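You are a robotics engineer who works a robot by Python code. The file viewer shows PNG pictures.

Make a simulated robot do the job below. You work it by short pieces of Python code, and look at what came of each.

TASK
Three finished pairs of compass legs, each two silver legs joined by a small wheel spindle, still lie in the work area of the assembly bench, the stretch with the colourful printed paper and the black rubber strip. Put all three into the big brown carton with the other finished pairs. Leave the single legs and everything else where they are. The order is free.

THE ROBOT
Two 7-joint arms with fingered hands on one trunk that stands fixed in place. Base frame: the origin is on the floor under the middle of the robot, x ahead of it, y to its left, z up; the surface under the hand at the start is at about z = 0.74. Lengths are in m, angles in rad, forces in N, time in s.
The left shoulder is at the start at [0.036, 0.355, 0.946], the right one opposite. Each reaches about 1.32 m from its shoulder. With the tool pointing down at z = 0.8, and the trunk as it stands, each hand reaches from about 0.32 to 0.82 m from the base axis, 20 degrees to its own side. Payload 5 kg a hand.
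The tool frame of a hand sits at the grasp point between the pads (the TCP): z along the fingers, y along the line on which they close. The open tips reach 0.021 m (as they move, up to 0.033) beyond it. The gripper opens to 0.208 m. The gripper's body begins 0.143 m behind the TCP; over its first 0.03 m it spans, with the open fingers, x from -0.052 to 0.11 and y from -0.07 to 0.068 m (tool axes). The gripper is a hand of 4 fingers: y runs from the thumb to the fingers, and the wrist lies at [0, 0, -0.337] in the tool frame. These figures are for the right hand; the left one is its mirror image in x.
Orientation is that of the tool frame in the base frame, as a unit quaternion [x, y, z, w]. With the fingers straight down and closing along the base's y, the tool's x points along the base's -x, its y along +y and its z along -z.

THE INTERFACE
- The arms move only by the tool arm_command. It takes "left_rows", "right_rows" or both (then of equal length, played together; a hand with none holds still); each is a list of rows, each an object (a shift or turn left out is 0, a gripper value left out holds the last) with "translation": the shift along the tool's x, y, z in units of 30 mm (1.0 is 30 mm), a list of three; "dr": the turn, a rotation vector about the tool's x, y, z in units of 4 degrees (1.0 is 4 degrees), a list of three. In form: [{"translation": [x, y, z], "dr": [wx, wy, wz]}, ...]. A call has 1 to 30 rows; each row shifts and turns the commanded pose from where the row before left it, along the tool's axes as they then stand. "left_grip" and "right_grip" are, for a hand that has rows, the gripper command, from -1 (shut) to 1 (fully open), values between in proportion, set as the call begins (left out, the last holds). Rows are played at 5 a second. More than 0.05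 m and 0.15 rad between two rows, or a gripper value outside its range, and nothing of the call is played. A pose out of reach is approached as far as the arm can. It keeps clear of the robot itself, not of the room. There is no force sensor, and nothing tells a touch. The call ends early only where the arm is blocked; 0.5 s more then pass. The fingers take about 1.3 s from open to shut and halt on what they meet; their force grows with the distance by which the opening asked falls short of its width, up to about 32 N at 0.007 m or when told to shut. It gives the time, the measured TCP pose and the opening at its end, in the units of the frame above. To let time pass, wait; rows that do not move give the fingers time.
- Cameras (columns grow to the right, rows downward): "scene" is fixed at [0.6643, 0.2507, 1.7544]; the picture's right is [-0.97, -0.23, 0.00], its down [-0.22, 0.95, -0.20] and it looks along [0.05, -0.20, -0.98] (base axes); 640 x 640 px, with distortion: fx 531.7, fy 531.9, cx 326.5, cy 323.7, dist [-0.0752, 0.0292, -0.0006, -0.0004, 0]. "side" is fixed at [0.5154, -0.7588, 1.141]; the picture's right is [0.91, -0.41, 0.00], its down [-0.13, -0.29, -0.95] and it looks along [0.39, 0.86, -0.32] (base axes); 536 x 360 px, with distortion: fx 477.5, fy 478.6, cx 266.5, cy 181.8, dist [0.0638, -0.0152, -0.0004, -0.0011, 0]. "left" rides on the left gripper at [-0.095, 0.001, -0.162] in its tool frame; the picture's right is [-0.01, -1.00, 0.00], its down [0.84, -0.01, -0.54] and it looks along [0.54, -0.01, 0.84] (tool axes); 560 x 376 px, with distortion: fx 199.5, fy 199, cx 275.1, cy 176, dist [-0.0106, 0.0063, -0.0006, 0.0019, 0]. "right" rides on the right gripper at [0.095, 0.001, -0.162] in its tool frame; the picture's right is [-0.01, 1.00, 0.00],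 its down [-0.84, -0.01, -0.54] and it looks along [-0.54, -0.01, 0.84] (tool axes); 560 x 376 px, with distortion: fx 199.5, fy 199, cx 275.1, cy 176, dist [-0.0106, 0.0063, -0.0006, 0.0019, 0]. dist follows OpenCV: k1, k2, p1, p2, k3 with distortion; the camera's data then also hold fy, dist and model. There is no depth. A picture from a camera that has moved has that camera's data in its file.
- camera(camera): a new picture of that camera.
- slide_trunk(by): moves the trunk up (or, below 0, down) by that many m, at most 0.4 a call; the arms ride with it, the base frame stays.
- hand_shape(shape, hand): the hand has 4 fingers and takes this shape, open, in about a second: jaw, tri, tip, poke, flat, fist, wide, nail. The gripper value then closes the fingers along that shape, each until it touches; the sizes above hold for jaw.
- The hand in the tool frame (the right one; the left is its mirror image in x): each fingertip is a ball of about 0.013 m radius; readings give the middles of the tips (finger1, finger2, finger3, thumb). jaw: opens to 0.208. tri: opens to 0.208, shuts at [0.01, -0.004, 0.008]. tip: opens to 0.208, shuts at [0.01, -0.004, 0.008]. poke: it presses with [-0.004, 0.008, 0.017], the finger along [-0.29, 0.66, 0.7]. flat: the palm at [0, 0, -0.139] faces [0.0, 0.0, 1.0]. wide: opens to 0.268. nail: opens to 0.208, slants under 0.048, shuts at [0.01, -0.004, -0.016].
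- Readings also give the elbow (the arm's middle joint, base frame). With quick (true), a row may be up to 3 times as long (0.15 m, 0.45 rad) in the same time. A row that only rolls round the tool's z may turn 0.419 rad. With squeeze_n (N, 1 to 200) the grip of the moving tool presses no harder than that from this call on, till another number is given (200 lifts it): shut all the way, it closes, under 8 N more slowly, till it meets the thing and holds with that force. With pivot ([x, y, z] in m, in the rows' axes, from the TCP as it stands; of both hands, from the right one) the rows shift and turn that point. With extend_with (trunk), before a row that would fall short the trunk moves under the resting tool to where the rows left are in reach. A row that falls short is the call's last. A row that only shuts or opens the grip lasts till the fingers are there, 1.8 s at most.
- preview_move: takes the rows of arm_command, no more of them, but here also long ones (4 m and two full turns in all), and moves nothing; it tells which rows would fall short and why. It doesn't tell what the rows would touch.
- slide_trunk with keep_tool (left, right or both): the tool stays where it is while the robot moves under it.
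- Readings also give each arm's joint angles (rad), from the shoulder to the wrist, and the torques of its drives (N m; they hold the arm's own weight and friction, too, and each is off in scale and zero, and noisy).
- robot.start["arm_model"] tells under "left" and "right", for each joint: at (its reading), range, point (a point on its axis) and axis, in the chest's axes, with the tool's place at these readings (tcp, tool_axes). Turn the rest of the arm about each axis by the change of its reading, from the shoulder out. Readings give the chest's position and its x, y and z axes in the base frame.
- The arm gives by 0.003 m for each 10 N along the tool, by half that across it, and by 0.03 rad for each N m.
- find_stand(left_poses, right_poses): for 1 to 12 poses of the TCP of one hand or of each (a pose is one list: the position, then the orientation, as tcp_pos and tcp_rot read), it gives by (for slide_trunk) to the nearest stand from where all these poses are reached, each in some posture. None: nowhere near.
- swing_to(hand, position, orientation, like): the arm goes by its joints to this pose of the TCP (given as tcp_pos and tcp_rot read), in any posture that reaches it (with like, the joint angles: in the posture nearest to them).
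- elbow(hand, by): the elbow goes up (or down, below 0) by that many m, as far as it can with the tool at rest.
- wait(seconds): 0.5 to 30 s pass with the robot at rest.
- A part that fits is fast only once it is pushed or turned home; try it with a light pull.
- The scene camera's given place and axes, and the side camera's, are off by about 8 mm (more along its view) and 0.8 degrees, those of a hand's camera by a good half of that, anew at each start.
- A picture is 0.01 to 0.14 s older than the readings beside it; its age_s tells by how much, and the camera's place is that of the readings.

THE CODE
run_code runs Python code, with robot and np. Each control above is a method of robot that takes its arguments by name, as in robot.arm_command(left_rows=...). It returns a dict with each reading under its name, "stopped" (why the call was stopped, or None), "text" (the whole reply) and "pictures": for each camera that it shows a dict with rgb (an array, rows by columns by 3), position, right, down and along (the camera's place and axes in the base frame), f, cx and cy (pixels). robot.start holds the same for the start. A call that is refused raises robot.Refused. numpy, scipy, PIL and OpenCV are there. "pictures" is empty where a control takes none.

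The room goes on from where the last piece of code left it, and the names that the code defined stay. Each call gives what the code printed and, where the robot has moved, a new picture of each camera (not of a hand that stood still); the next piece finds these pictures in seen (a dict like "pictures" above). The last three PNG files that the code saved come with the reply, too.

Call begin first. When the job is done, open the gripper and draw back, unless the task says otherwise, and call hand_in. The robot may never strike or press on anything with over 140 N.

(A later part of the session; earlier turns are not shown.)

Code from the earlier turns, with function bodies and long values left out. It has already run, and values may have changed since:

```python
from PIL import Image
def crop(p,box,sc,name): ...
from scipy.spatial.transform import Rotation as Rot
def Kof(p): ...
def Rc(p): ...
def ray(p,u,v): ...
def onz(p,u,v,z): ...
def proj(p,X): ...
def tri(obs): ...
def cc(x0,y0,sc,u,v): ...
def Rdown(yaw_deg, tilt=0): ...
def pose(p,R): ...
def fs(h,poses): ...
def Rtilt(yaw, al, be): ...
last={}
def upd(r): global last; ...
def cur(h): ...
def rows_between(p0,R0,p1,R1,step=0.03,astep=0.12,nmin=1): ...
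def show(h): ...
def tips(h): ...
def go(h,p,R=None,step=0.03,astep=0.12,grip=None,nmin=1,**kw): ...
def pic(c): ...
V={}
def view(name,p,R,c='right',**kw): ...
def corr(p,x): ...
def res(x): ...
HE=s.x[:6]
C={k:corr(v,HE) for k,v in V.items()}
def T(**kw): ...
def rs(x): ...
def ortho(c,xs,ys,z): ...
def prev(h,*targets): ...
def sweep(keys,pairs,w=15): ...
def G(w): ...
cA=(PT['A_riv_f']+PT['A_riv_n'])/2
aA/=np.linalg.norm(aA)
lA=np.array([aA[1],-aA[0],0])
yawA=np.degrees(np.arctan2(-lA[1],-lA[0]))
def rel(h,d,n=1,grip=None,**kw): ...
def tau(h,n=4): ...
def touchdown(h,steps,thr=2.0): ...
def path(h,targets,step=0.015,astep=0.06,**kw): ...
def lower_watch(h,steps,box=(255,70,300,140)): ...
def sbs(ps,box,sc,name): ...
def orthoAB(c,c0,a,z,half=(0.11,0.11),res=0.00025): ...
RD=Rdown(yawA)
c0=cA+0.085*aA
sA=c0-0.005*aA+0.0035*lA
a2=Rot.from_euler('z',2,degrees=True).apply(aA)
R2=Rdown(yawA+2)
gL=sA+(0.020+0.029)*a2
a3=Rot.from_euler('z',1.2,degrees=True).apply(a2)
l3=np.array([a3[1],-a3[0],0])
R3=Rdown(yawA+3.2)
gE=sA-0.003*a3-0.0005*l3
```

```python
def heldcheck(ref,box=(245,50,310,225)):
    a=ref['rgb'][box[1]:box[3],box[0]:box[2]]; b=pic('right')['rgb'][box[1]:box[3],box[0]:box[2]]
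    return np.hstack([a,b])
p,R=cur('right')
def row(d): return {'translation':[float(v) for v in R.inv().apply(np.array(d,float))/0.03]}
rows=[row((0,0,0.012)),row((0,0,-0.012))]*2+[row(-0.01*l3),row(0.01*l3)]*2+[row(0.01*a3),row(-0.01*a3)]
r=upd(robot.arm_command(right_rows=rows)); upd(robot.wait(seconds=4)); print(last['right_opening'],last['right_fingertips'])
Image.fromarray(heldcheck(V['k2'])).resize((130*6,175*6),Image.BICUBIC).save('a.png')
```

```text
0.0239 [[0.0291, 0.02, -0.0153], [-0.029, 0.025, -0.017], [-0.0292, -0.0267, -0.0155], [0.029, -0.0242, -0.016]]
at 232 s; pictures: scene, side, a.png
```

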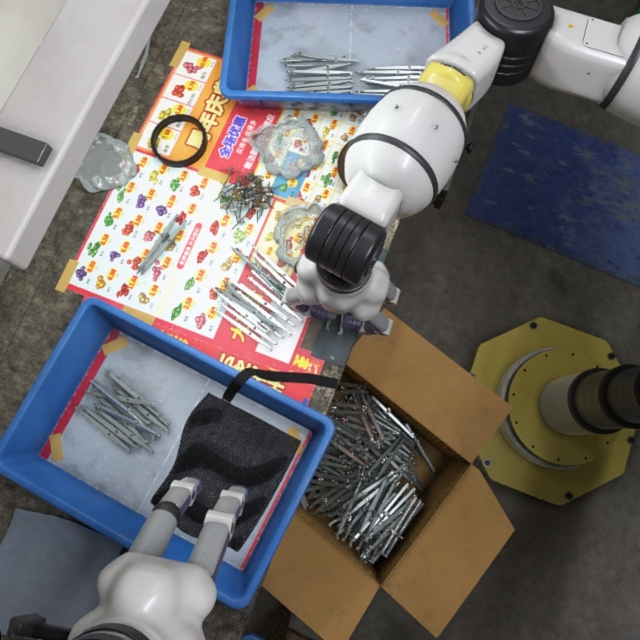

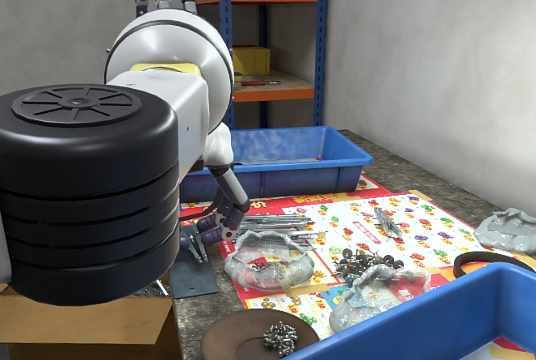

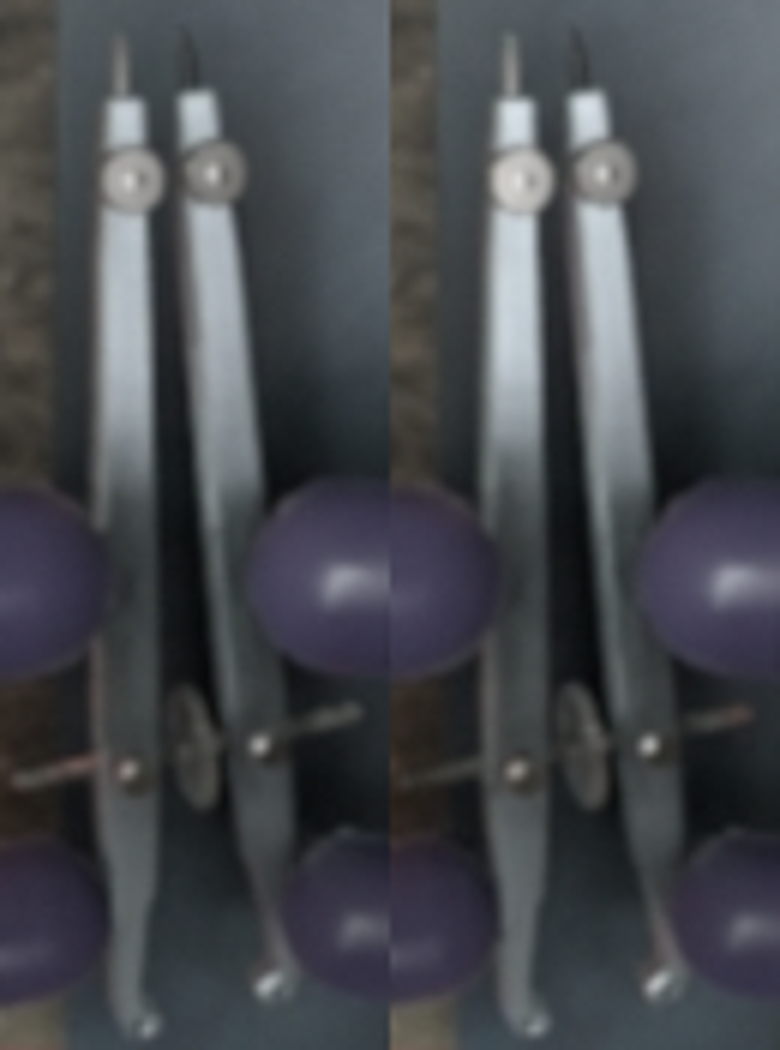

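```python
path('right',[((0.706,0.02,0.80),R3),((0.70,0.06,0.815),Rdown(172)),((0.62,0.12,0.82),Rdown(165)),((0.53,0.19,0.82),Rdown(158)),((0.535,0.272,0.79),Rdown(154))])
print(last['right_fingertips'],last['right_opening'])
path('right',[((0.535,0.272,0.66),Rdown(154))])
path('right',[((0.50,0.275,0.64),Rdown(154))]); upd(robot.wait(seconds=0.5)); V['m1']=pic('right')
path('right',[((0.56,0.255,0.64),Rdown(154))]); upd(robot.wait(seconds=0.5)); V['m2']=pic('right')
path('right',[((0.535,0.272,0.63),Rdown(154))]); upd(robot.wait(seconds=0.5)); V['m3']=pic('right')
for k in ('m1','m2','m3'): C[k]=corr(V[k],HE)
xs=np.arange(0.42,0.68,0.002);ys=np.arange(0.14,0.36,0.002);zs=np.arange(0.38,0.60,0.005)
sweep(['m1','m2','m3','g4'],[('m1','m3'),('m2','m3'),('g4','m1'),('g4','m2')],11)
crop(V['m3'],(130,20,430,280),3.5,'a.png'); show('right')
```

```text
off by 0.0045934736311424
[[0.0297, 0.0204, -0.0171], [-0.029, 0.025, -0.017], [-0.0298, -0.0259, -0.0165], [0.029, -0.0242, -0.016]] 0.0238
off by 0.004255584566190652
x     0.43  0.45  0.47  0.49  0.51  0.53  0.55  0.57  0.59  0.61  0.63  0.65  0.67
0.15 0.450 0.520 0.530 0.425 0.530 0.465 0.450 0.465 0.515 0.505 0.475 0.575 0.545
0.17 0.565 0.435 0.490 0.435 0.455 0.450 0.470 0.475 0.520 0.520 0.515 0.485 0.580
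0.19 0.550 0.595 0.435 0.445 0.455   -   0.480 0.505 0.520 0.515 0.480 0.475 0.465
0.21 0.595 0.425 0.425   -   0.455 0.495   -   0.545 0.535 0.510 0.500 0.490 0.500
0.23 0.420 0.420 0.455 0.460 0.480 0.445 0.420 0.535 0.535   -   0.590 0.580 0.570
0.25 0.415 0.420 0.455 0.420   -   0.495 0.485   -     -     -     -     -     -  
0.27 0.460 0.450 0.430 0.380 0.440   -     -   0.440   -     -     -     -   0.555
0.29 0.405 0.455 0.480 0.500 0.410   -     -     -     -     -     -     -     -  
0.31 0.425 0.435 0.440 0.475   -   0.405 0.540 0.440 0.545 0.535 0.500 0.510   -  
0.33 0.405 0.400 0.390 0.450   -   0.545 0.530 0.435   -   0.530 0.500 0.485 0.470
0.35 0.380   -     -     -   0.530 0.540 0.550 0.545   -   0.585 0.500 0.595 0.445
right t 247.3 p [0.5343 0.2722 0.631 ] z [ 0.  0. -1.] y [-0.8981  0.4397  0.    ] open 0.0238 stopped None
   q [1.477, -0.239, -1.621, 1.347, 1.468, -1.525, -1.093] elbow [0.507, -0.1962, 0.9967] tau [54.73, -4.73, 30.49, 5.84, 0.41, -0.03, 0.26]
at 247 s; pictures: scene, right, side, a.png
```

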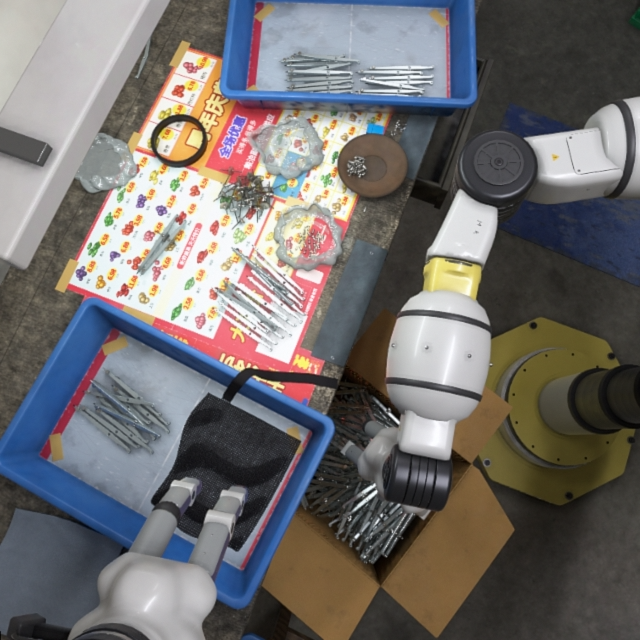

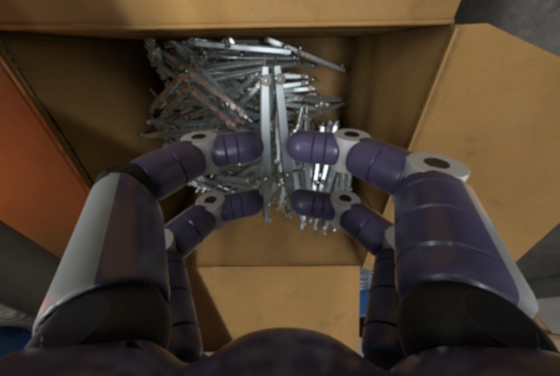

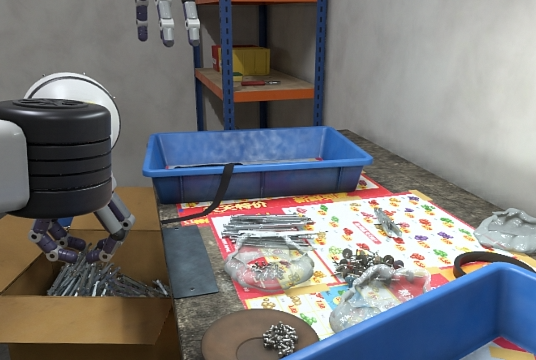

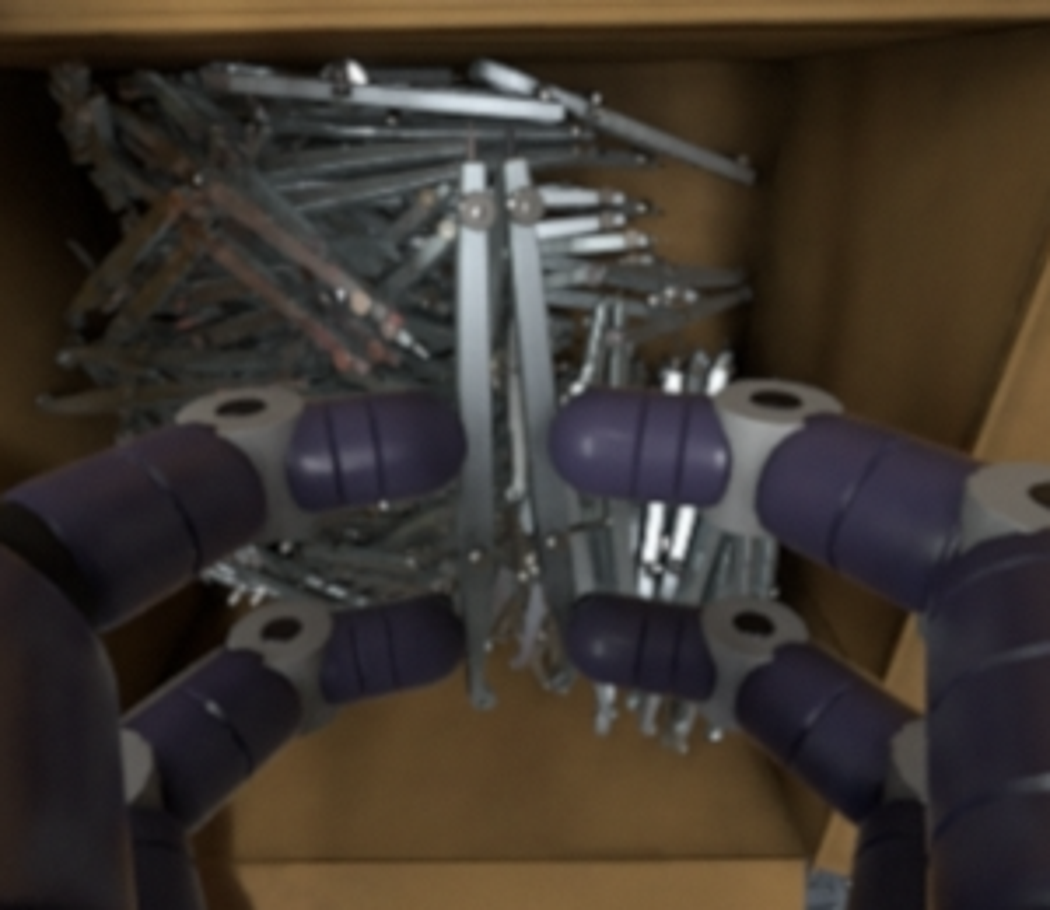

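```python
path('right',[((0.524,0.276,0.60),Rdown(154))],step=0.01)
lower_watch('right',(0.015,0.012,0.008,0.005))
V['m4']=pic('right'); crop(V['m4'],(130,20,430,280),3.5,'a.png')
r=upd(robot.arm_command(right_rows=[{}]*6,right_grip=G(0.044))); upd(robot.wait(seconds=1)); print(last['right_opening'])
V['m5']=pic('right'); crop(V['m5'],(130,20,430,280),3.5,'b.png')
rel('right',(0,0,0.03),5)
path('right',[((0.53,0.272,0.66),Rdown(154))]); upd(robot.wait(seconds=1))
V['m6']=pic('right'); C['m6']=corr(V['m6'],HE); crop(V['m6'],(130,20,430,280),3.5,'c.png')
```

```text
[0.5245 0.2742 0.5829] [54.5067 -8.15   28.2867  9.22  ] 82.8 dtips [0. 0. 0. 0.] 0.0238
[0.5249 0.2743 0.5718] [53.9633 -8.5467 28.4867  8.4033] 82.4 dtips [0.001 0.    0.    0.   ] 0.0238
[0.5241 0.2753 0.5648] [54.4067 -8.49   29.5967  7.6233] 84.0 dtips [0. 0. 0. 0.] 0.0238
[0.5238 0.2748 0.5587] [54.7033 -9.07   28.79    8.7967] 83.5 dtips [0.0009 0.     0.0015 0.    ] 0.0238
0.043
at 265 s; pictures: scene, right, side, a.png, b.png, c.png
```

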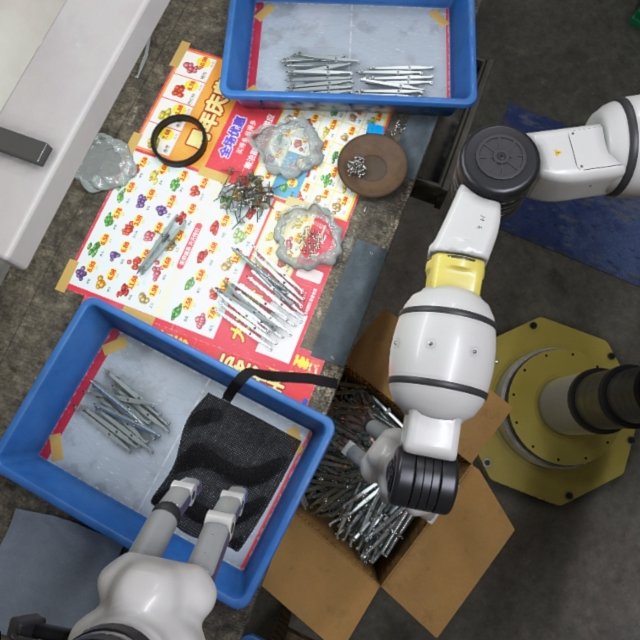

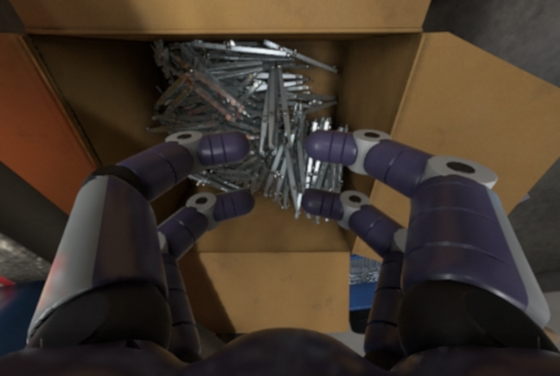

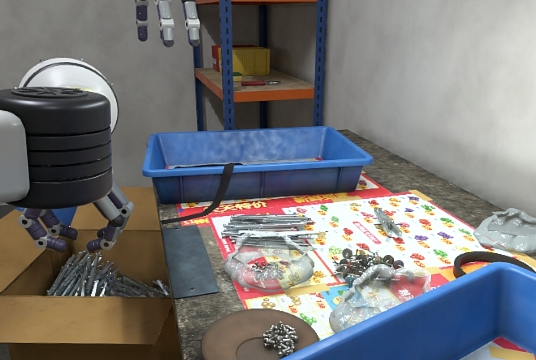

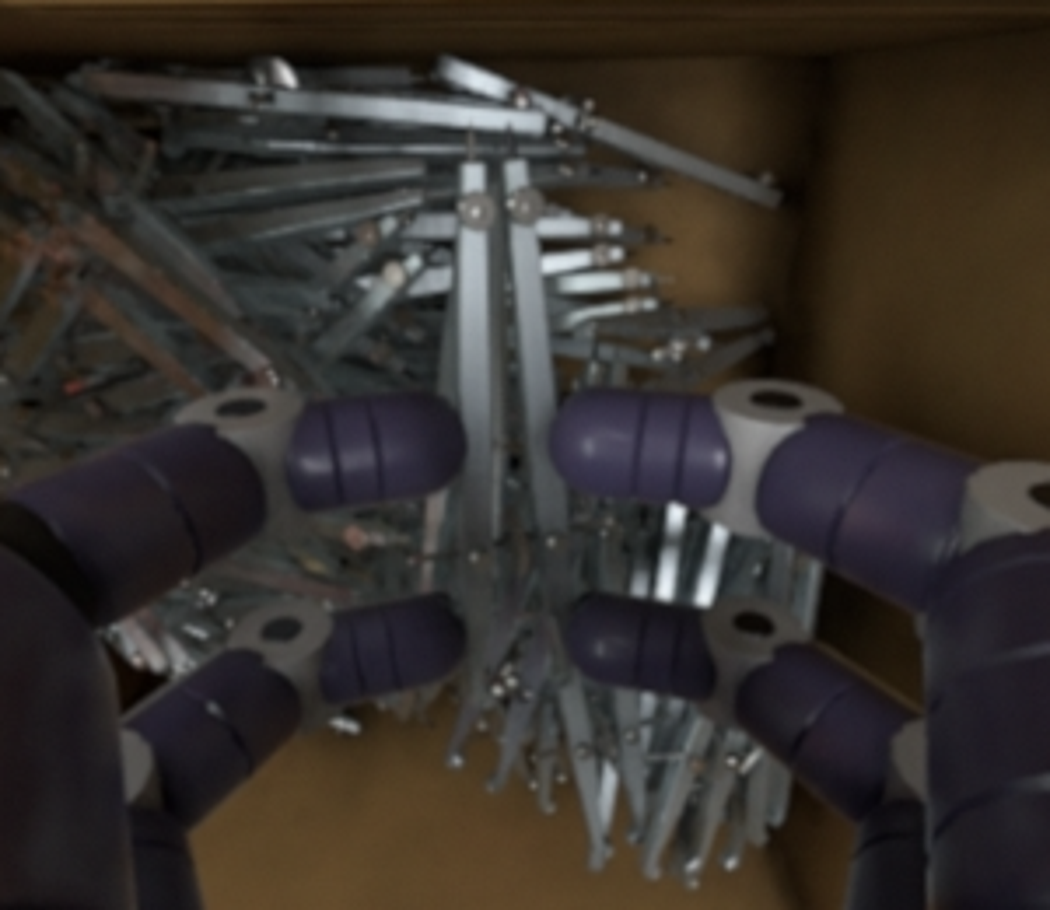

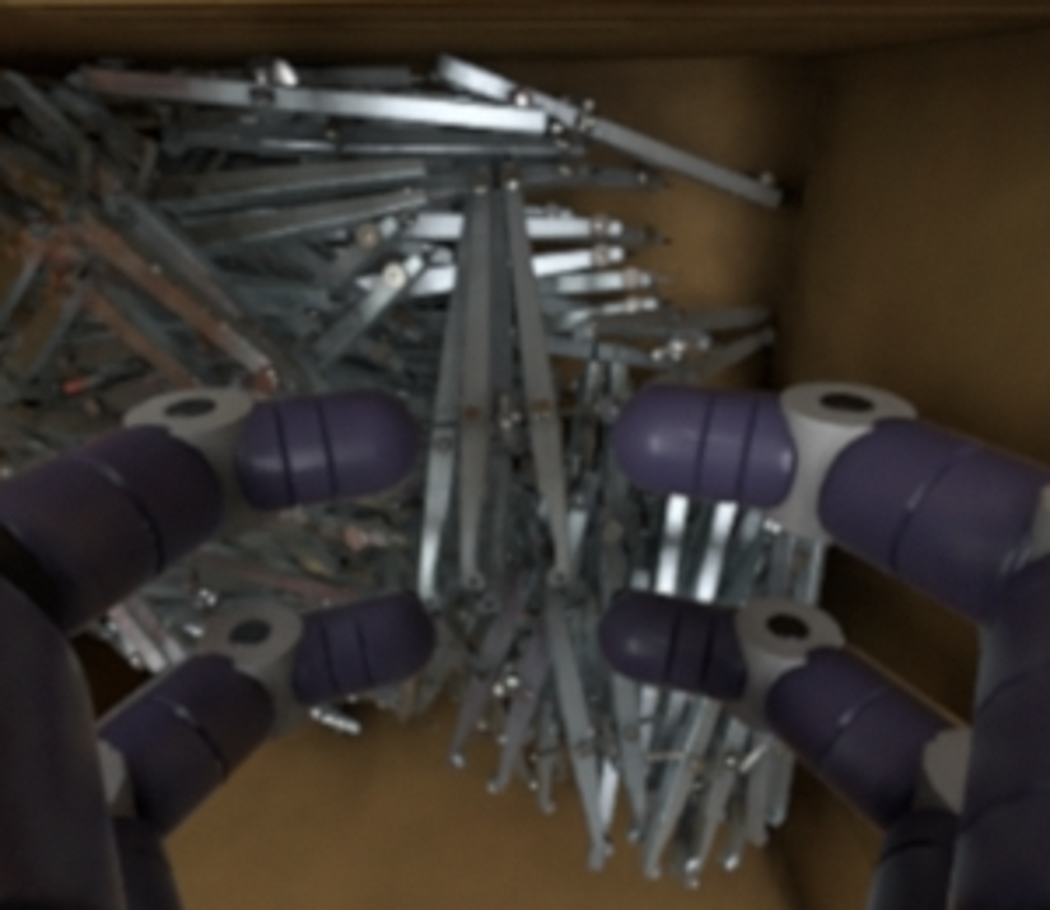

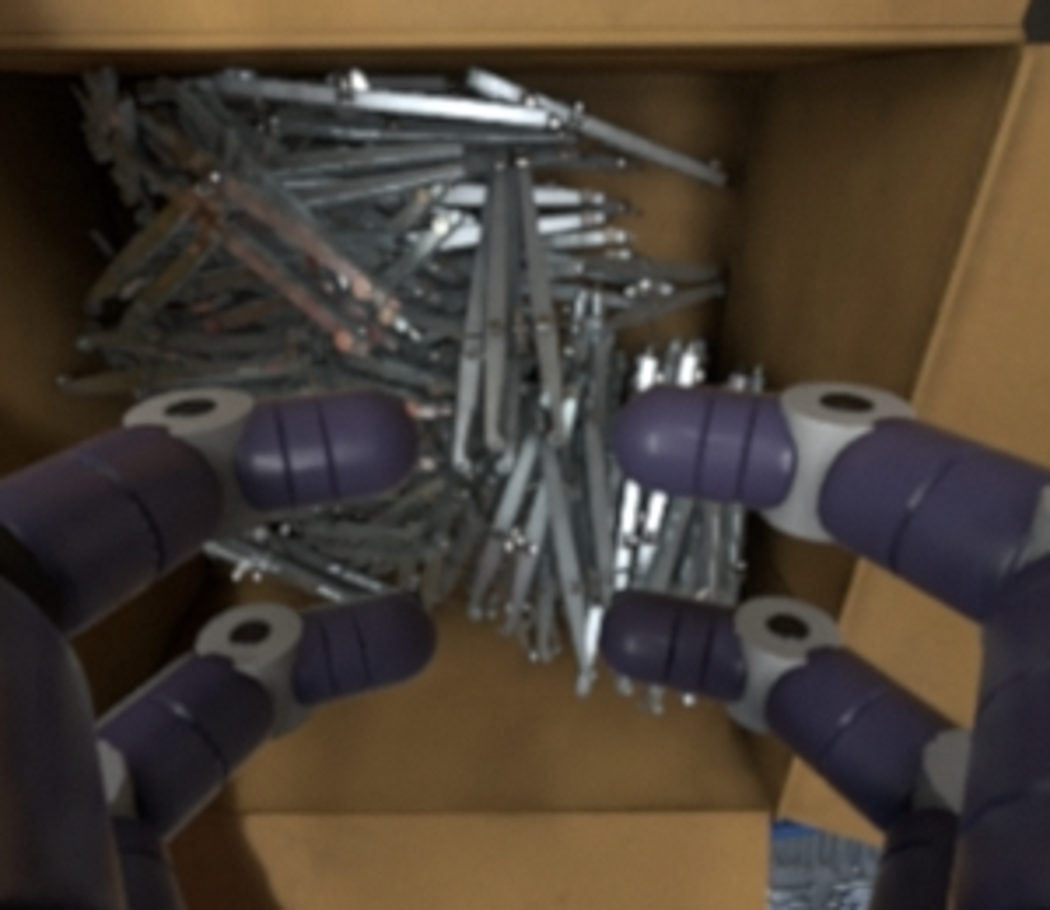

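```python
path('right',[((0.53,0.272,0.82),Rdown(154)),((0.55,0.15,0.88),Rdown(150)),((0.70,-0.08,0.92),Rdown(105))],step=0.03,astep=0.1)
def Rlean(head,al,be=0,flip=False):
    # fingers lean by al towards heading 'head' (deg); pinch axis horizontal and across it; be rolls about the heading
    h=np.radians(head); r=np.array([np.cos(h),np.sin(h),0]); s=np.array([-r[1],r[0],0])
    return Rot.from_rotvec(r*np.radians(be))*Rot.from_rotvec(-s*np.radians(al))*Rdown(head+(-90 if flip else 90))
print(Rlean(15,30).as_matrix())
prev('right',((0.82,-0.12,0.92),Rlean(15,45)))
r=upd(robot.arm_command(right_rows=[{}]*3,right_grip=0.6))
view('n1',(0.82,-0.12,0.92),Rlean(15,45))
C['n1']=corr(V['n1'],HE)
Image.fromarray(V['n1']['rgb']).resize((1120,752),Image.BICUBIC).save('a.png')
```

```text
[[-0.8365 -0.2588  0.483 ]
 [-0.2241  0.9659  0.1294]
 [-0.5    -0.     -0.866 ]]
3 every row is in reach
right fingertips at the last pose, as now bent (base frame): [[0.782, -0.095, 0.91], [0.82, -0.085, 0.951], [0.839, -0.151, 0.951], [0.799, -0.162, 0.91]]
right t 273.4 p [ 0.8199 -0.1203  0.9195] z [ 0.6839  0.1844 -0.7059] y [-0.2615  0.9652 -0.0012] open 0.165 stopped None
   q [1.737, 0.642, -1.508, 1.979, 1.033, -1.3, -0.421] elbow [0.4493, -0.6319, 1.1075] tau [57.52, -1.01, 29.48, 1.21, -2.34, 1.42, 0.17]
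at 273 s; pictures: scene, right, side, a.png
```

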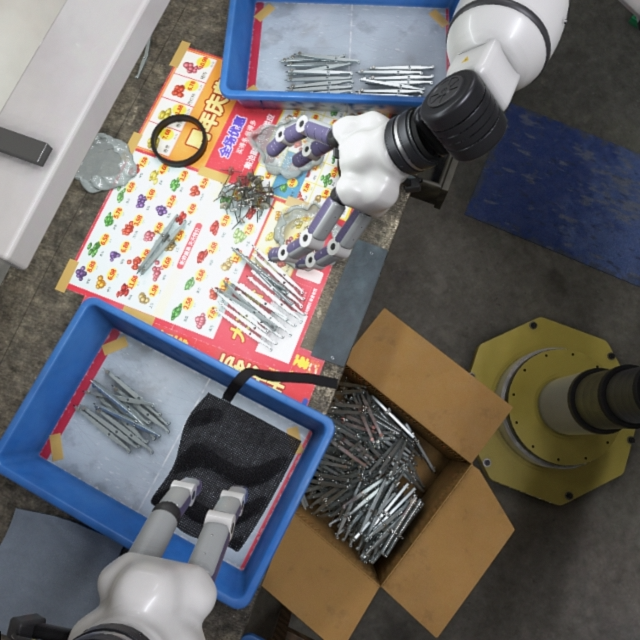

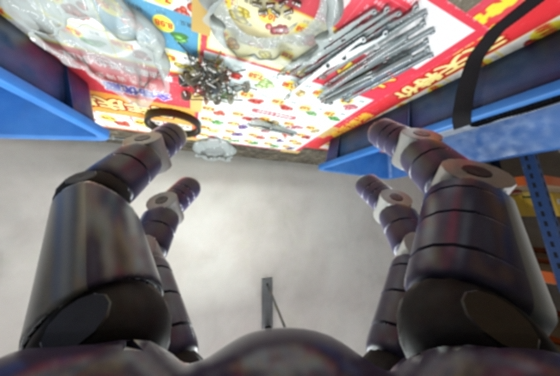

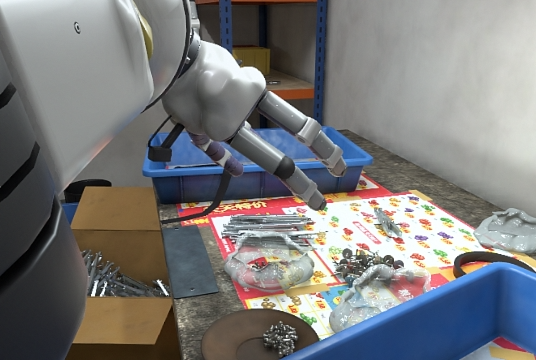

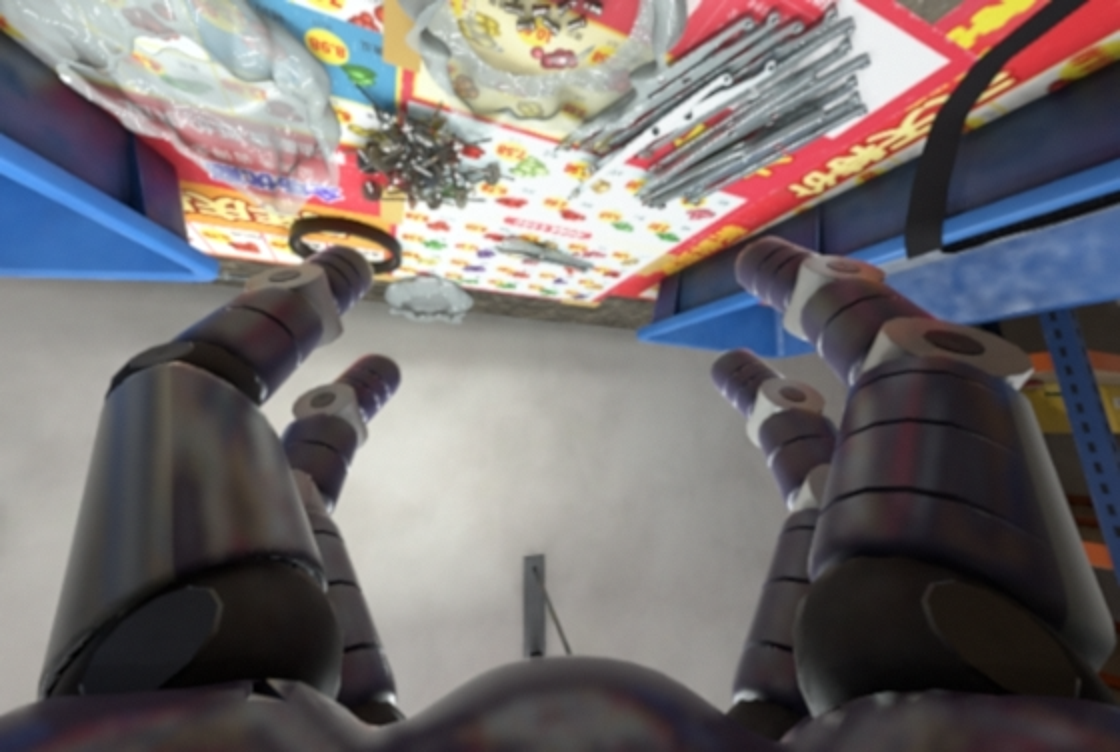

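```python
p=np.array([0.85,-0.11,0.93])
for k,yaw in enumerate((45,-15,-75)):
    R=Rot.from_rotvec(-np.array([-np.sin(np.radians(15)),np.cos(np.radians(15)),0])*np.radians(35))*Rdown(yaw)
    go('right',p,R)
show('right')
prev('right',((1.03,-0.07,0.85),Rlean(15,35,flip=True)),((1.08,-0.06,0.80),Rlean(15,35,flip=True)),((1.08,-0.06,0.75),Rlean(15,35,flip=True)))
view('n2',(0.97,-0.09,0.86),Rlean(15,35,flip=True))
view('n3',(1.06,-0.06,0.83),Rlean(15,38,flip=True))
for k in ('n2','n3'): C[k]=corr(V[k],HE)
ex=np.array([-1.,0,0])
def omap(c,c0,z,half=(0.13,0.13),res=0.00025):
    # up = +x (away), left = +y
    return orthoAB(c,np.array([c0[0],c0[1],0]),ex,z,half,res)
Image.fromarray(omap(C['n2'],(1.02,-0.05),0.745)).save('a.png')
Image.fromarray(omap(C['n3'],(1.07,-0.05),0.752)).save('b.png')
```

```text
right t 280.2 p [ 0.8508 -0.1108  0.9304] z [ 0.55    0.1524 -0.8211] y [ 0.2577 -0.9662 -0.0067] open 0.165 stopped None
   q [1.421, 0.44, -1.021, 1.745, 0.997, -1.677, 2.403] elbow [0.4957, -0.5457, 0.9878] tau [63.8, -0.83, 29.1, 10.09, -1.4, 2.12, 0.19]
5 every row is in reach
right fingertips at the last pose, as now bent (base frame): [[1.132, -0.144, 0.761], [1.086, -0.157, 0.728], [1.035, 0.028, 0.726], [1.082, 0.041, 0.759]]
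right t 282.1 p [ 0.9681 -0.0893  0.8591] z [ 0.5541  0.145  -0.8198] y [ 0.2653 -0.9641  0.0088] open 0.165 stopped None
   q [1.393, 0.326, -1.086, 1.415, 0.909, -1.48, 2.232] elbow [0.5108, -0.4834, 0.9725] tau [70.07, -1.41, 28.41, 14.58, -1.24, 2.65, 0.58]
right t 283.8 p [ 1.0612 -0.0602  0.8322] z [ 0.5974  0.1572 -0.7864] y [ 0.2541 -0.9672 -0.0003] open 0.165 stopped None
   q [1.407, 0.195, -1.101, 1.115, 0.855, -1.3, 2.131] elbow [0.5275, -0.4207, 0.9698] tau [75.0, -1.77, 24.35, 15.69, -1.07, 3.06, 0.5]
at 284 s; pictures: scene, right, side, a.png, b.png
```

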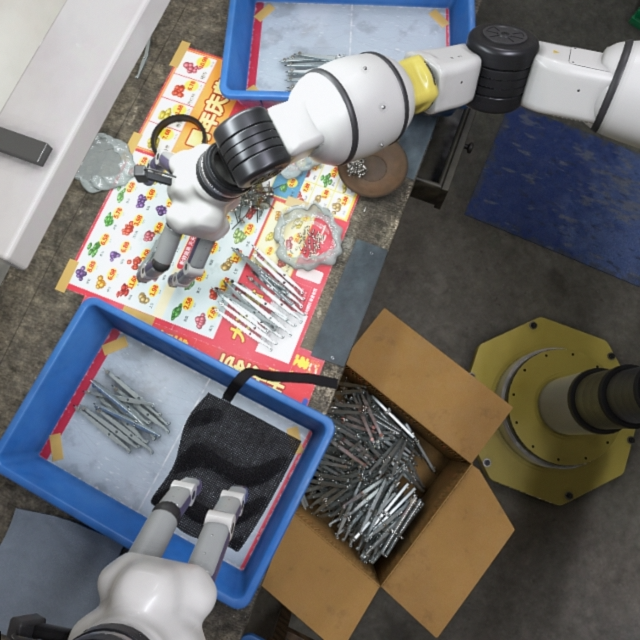

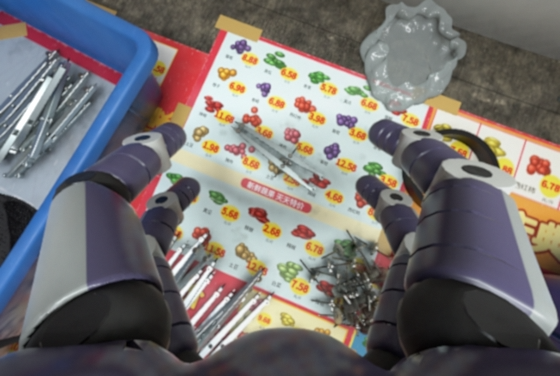

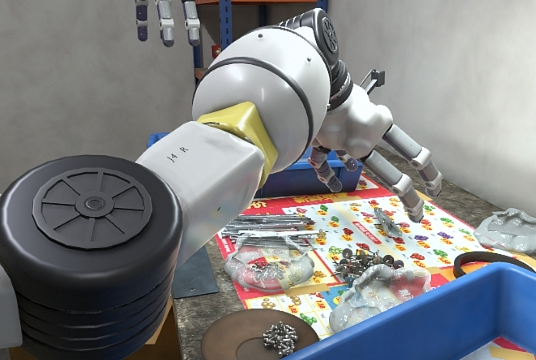

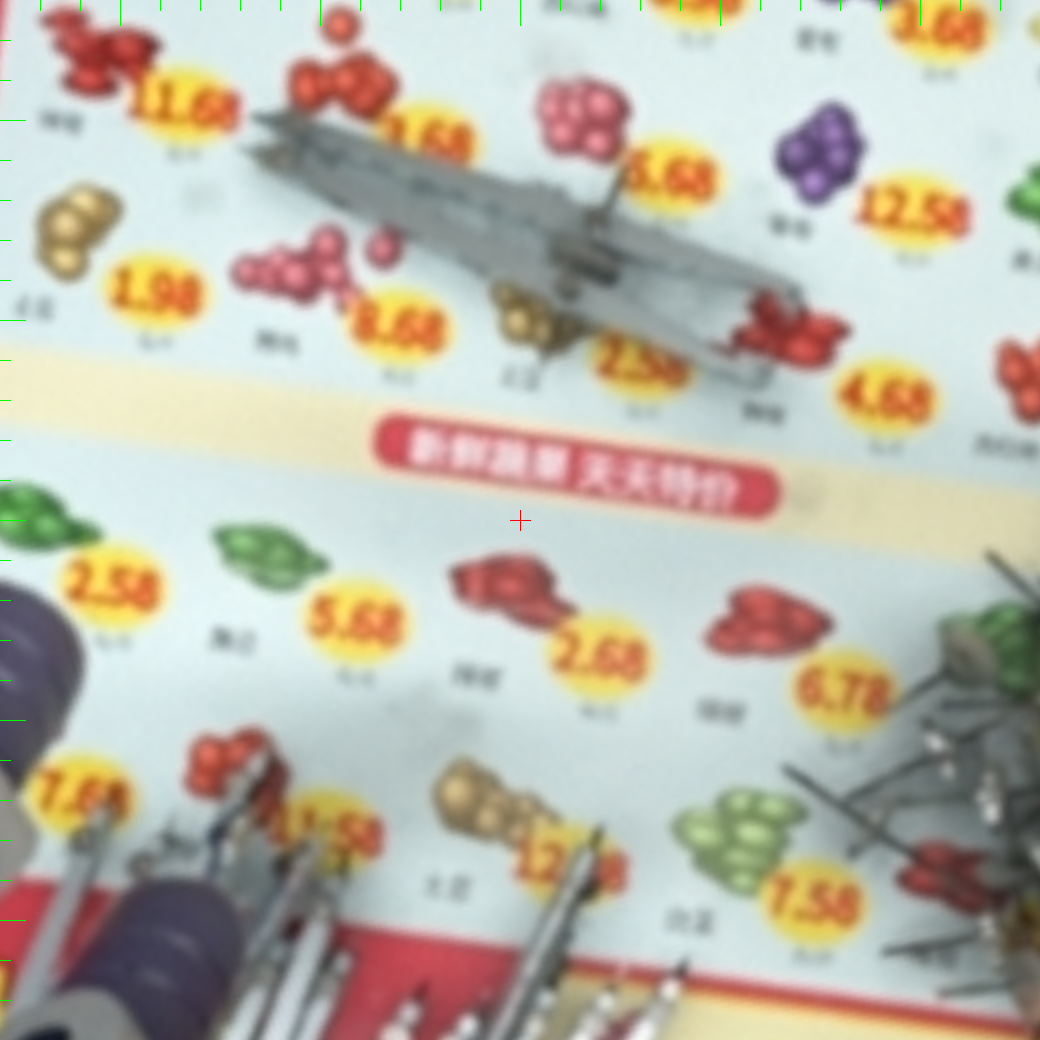

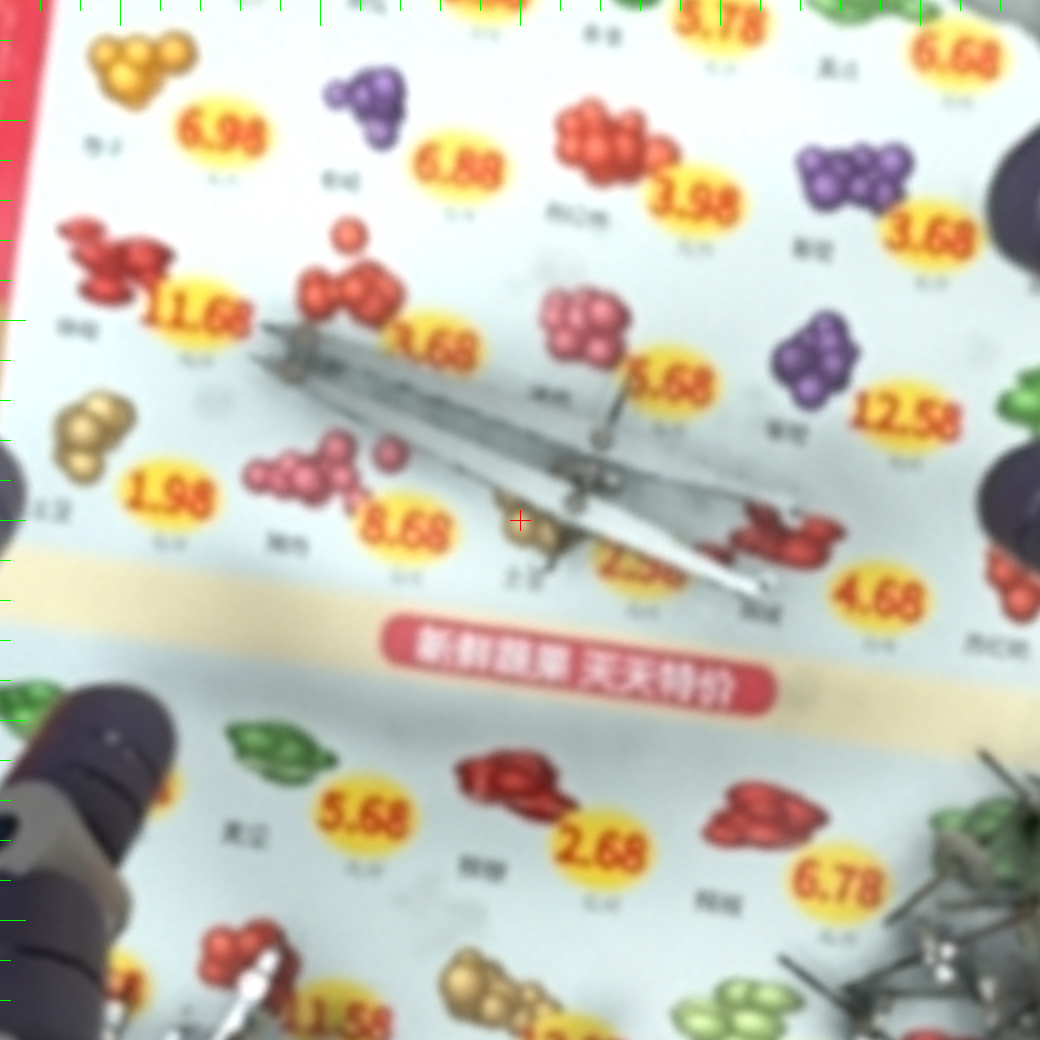

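```python
def reach(p1,R1,h='right'):
    p,R=cur(h); p1=np.array(p1,float)
    rows=rows_between(p,R,p1+[0,0,0.05],R1,0.1,0.3)+rows_between(p1+[0,0,0.05],R1,p1,R1,0.1,0.3)
    t=robot.preview_move(**{h+'_rows':rows})['text']
    if t.startswith('every'): return 'ok'
    import re
    m=re.search(r'short by ([0-9.]+) m',t); return m.group(1) if m else t[:60]
for x in (0.94,0.98,1.01,1.04,1.07):
    print(x,[(al,reach((x,-0.045,0.745),Rlean(18,al,flip=True))) for al in (0,5,10,15,20,25)])
for hd in (35,45,55,68):
    print(hd,[(al,reach((1.095,-0.035,0.755),Rlean(hd,al,flip=True))) for al in (25,30,35,40,45,50)])
```

```text
0.94 [(0, 'ok'), (5, 'ok'), (10, 'ok'), (15, 'ok'), (20, 'ok'), (25, 'ok')]
0.98 [(0, '0.014'), (5, 'ok'), (10, 'ok'), (15, 'ok'), (20, 'ok'), (25, 'ok')]
1.01 [(0, '0.019'), (5, '0.011'), (10, 'ok'), (15, 'ok'), (20, 'ok'), (25, 'ok')]
1.04 [(0, '0.003'), (5, '0.013'), (10, '0.008'), (15, 'ok'), (20, 'ok'), (25, 'ok')]
1.07 [(0, '0.006'), (5, '0.017'), (10, '0.013'), (15, '0.007'), (20, 'ok'), (25, 'ok')]
35 [(25, 'ok'), (30, 'ok'), (35, 'ok'), (40, 'ok'), (45, 'ok'), (50, 'ok')]
45 [(25, '0.005'), (30, 'ok'), (35, 'ok'), (40, 'ok'), (45, 'ok'), (50, 'ok')]
55 [(25, '0.009'), (30, '0.003'), (35, 'ok'), (40, 'ok'), (45, 'ok'), (50, 'ok')]
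68 [(25, '0.014'), (30, '0.01'), (35, '0.007'), (40, '0.004'), (45, '0.03'), (50, 'ok')]
at 284 s; pictures: scene, side
```

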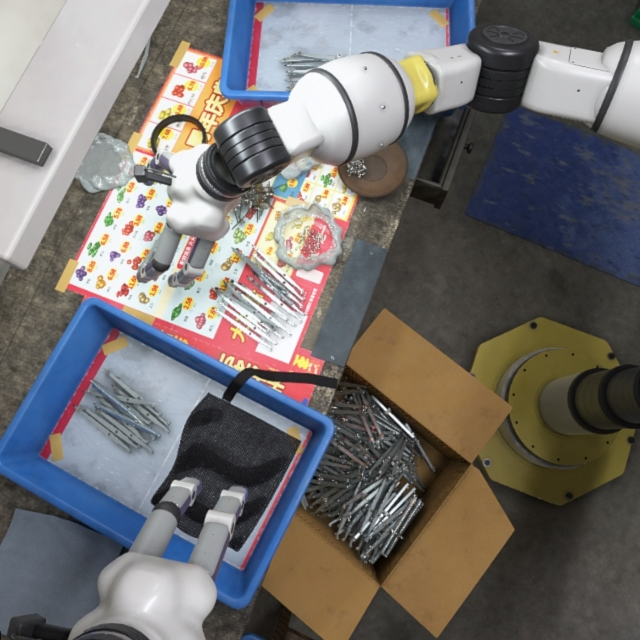

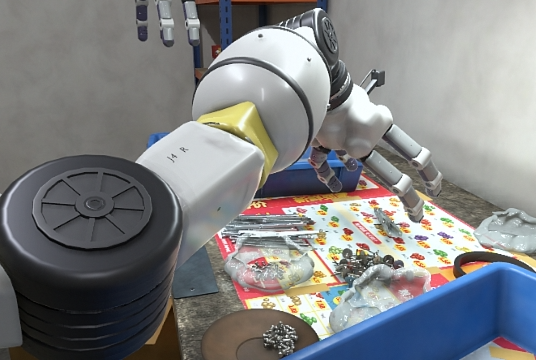

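```python
def uvec(h): return np.array([np.cos(np.radians(h)),np.sin(np.radians(h)),0])
def tcp_for(m,R,zc): return np.array(m,float)-R.apply([-0.029,0,zc])
def rear():
    t=tips('right'); return (t[1]+t[2])/2
sC=np.array([1.083,-0.067,0.7525]); tC=uvec(68)
mC=sC-0.022*tC
RC1=Rlean(59,38,flip=True)
print(reach(tcp_for([mC[0],mC[1],0.755],RC1,0.008),RC1))
go('right',(1.04,-0.07,0.88),Rlean(15,38,flip=True))
r=upd(robot.hand_shape(shape='jaw',hand='right'))
r=upd(robot.arm_command(right_rows=[{}]*6,right_grip=G(0.042),squeeze_n=200))
go('right',tcp_for([mC[0],mC[1],0.83],RC1,0.008),RC1,step=0.015,astep=0.08)
upd(robot.wait(seconds=0.5))
go('right',tcp_for([mC[0],mC[1],0.785],RC1,0.008),RC1,step=0.01); upd(robot.wait(seconds=0.5)); show('right'); print(tips('right'),rear(),mC)
V['o1']=pic('right'); C['o1']=corr(V['o1'],HE); crop(V['o1'],(175,80,375,260),5,'a.png')
Image.fromarray(orthoAB(C['o1'],sC,-tC,0.7525)).save('b.png')
crop(pic('side'),(320,150,480,270),6,'c.png')
```

```text
ok
right t 294.1 p [ 1.0844 -0.0737  0.8086] z [ 0.3163  0.5279 -0.7882] y [ 0.8564 -0.5163 -0.0021] open 0.0417 stopped None
   q [1.438, 0.11, -0.902, 0.583, 1.351, -1.262, 0.874] elbow [0.5324, -0.3833, 1.001] tau [82.93, -2.14, 16.87, 21.07, 2.22, 2.18, 0.38]
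[[ 1.1278 -0.0666  0.8195]
 [ 1.1042 -0.1069  0.7846]
 [ 1.0469 -0.0719  0.7846]
 [ 1.07   -0.0325  0.8209]] [ 1.0756 -0.0894  0.7846] [ 1.0748 -0.0874  0.7525]
at 294 s; pictures: scene, right, side, a.png, b.png, c.png
```

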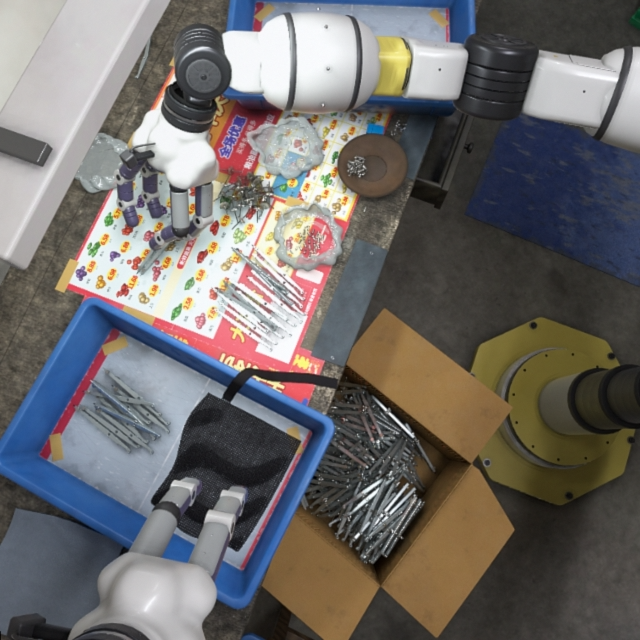

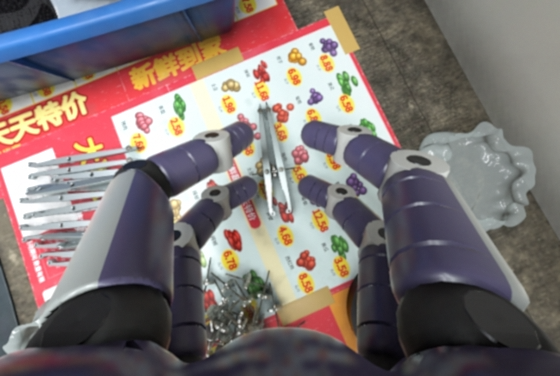

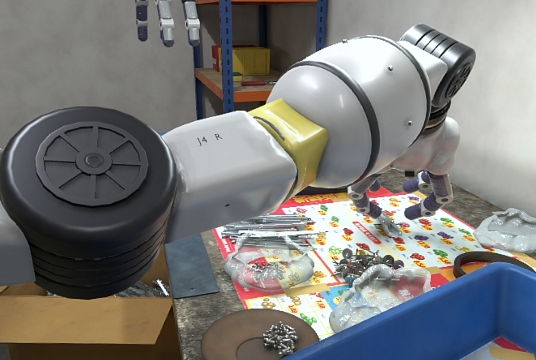

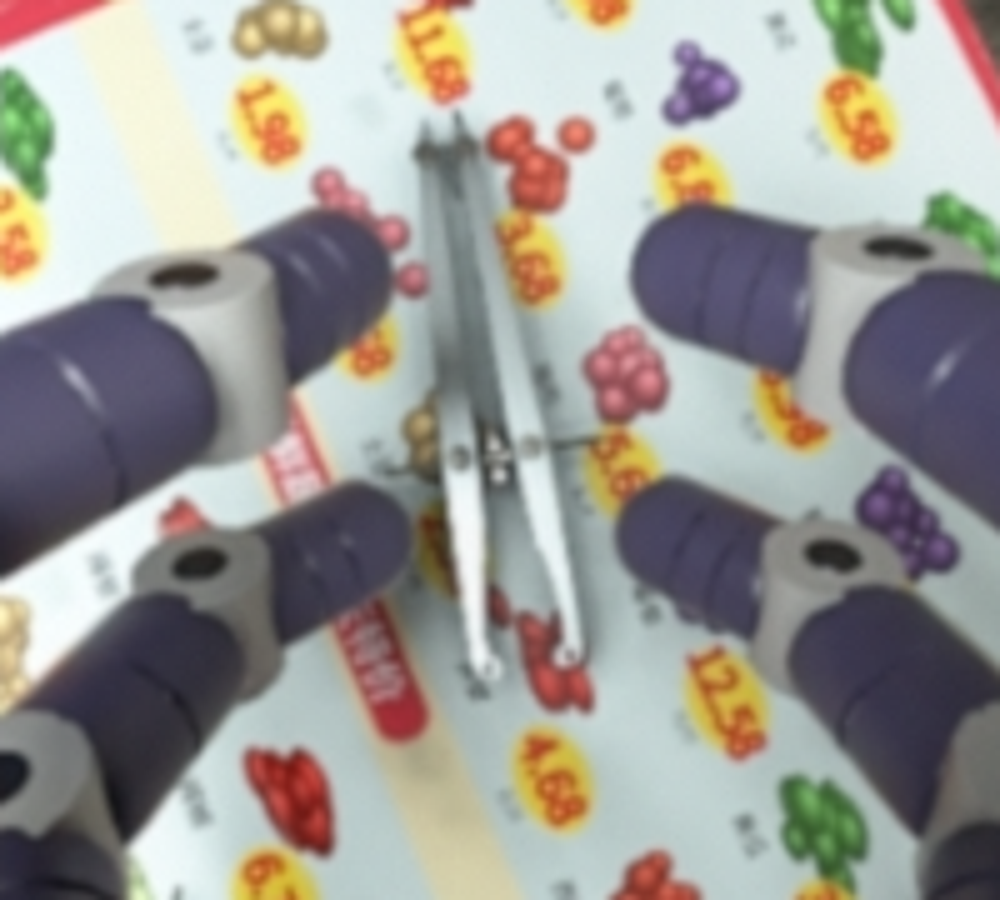

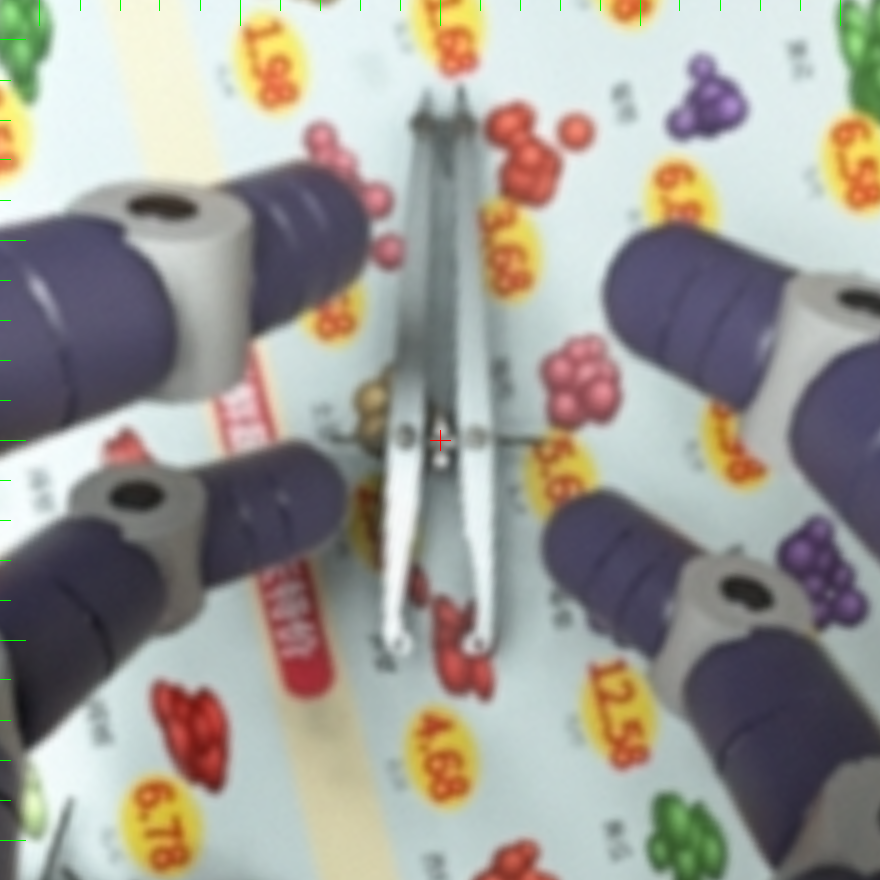

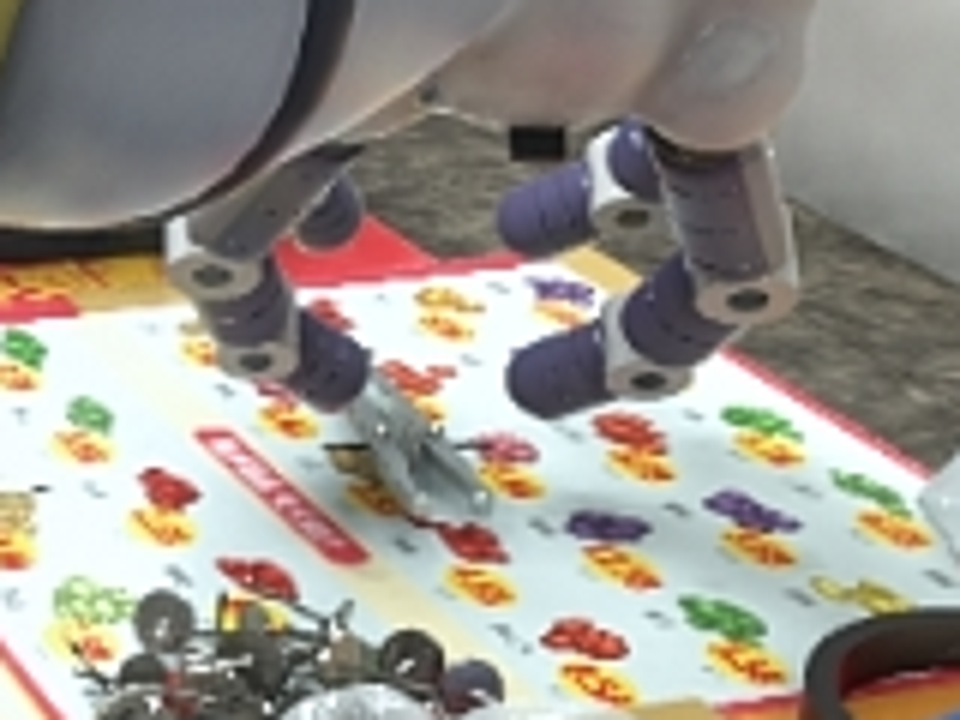

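```python
mC=sC-0.024*tC
def rear_to(m,n=2):
    d=np.array(m,float)-rear(); rel('right',d,n); upd(robot.wait(seconds=0.5)); print('rear',rear())
rear_to([mC[0],mC[1],0.770],3)
rear_to([mC[0],mC[1],0.762],3); print(mC)
touchdown('right',(0.002,0.002,0.0015,0.001),thr=2.5); print(tips('right'))
V['o2']=pic('right'); crop(V['o2'],(175,80,375,260),5,'a.png')
crop(pic('side'),(340,180,460,260),8,'c.png')
```

```text
rear [ 1.0742 -0.0875  0.7706]
rear [ 1.0736 -0.0915  0.7615]
[ 1.074  -0.0893  0.7525]
[ 1.0813 -0.0749  0.7843] [80.79  -2.255 16.71  22.215] 97.5 dtips [0. 0. 0. 0.]
[ 1.0826 -0.0746  0.7819] [81.27   -2.4925 16.9125 21.8625] 98.2 dtips [0. 0. 0. 0.]
[ 1.0817 -0.0739  0.7817] [77.6075 -2.51   16.64   20.5675] 94.2 dtips [0.     0.     0.0013 0.    ]
touch?
[[ 1.1252 -0.0668  0.7924]
 [ 1.1015 -0.1071  0.7576]
 [ 1.0432 -0.0712  0.7575]
 [ 1.0673 -0.0327  0.794 ]]
at 305 s; pictures: scene, right, side, a.png, c.png
```

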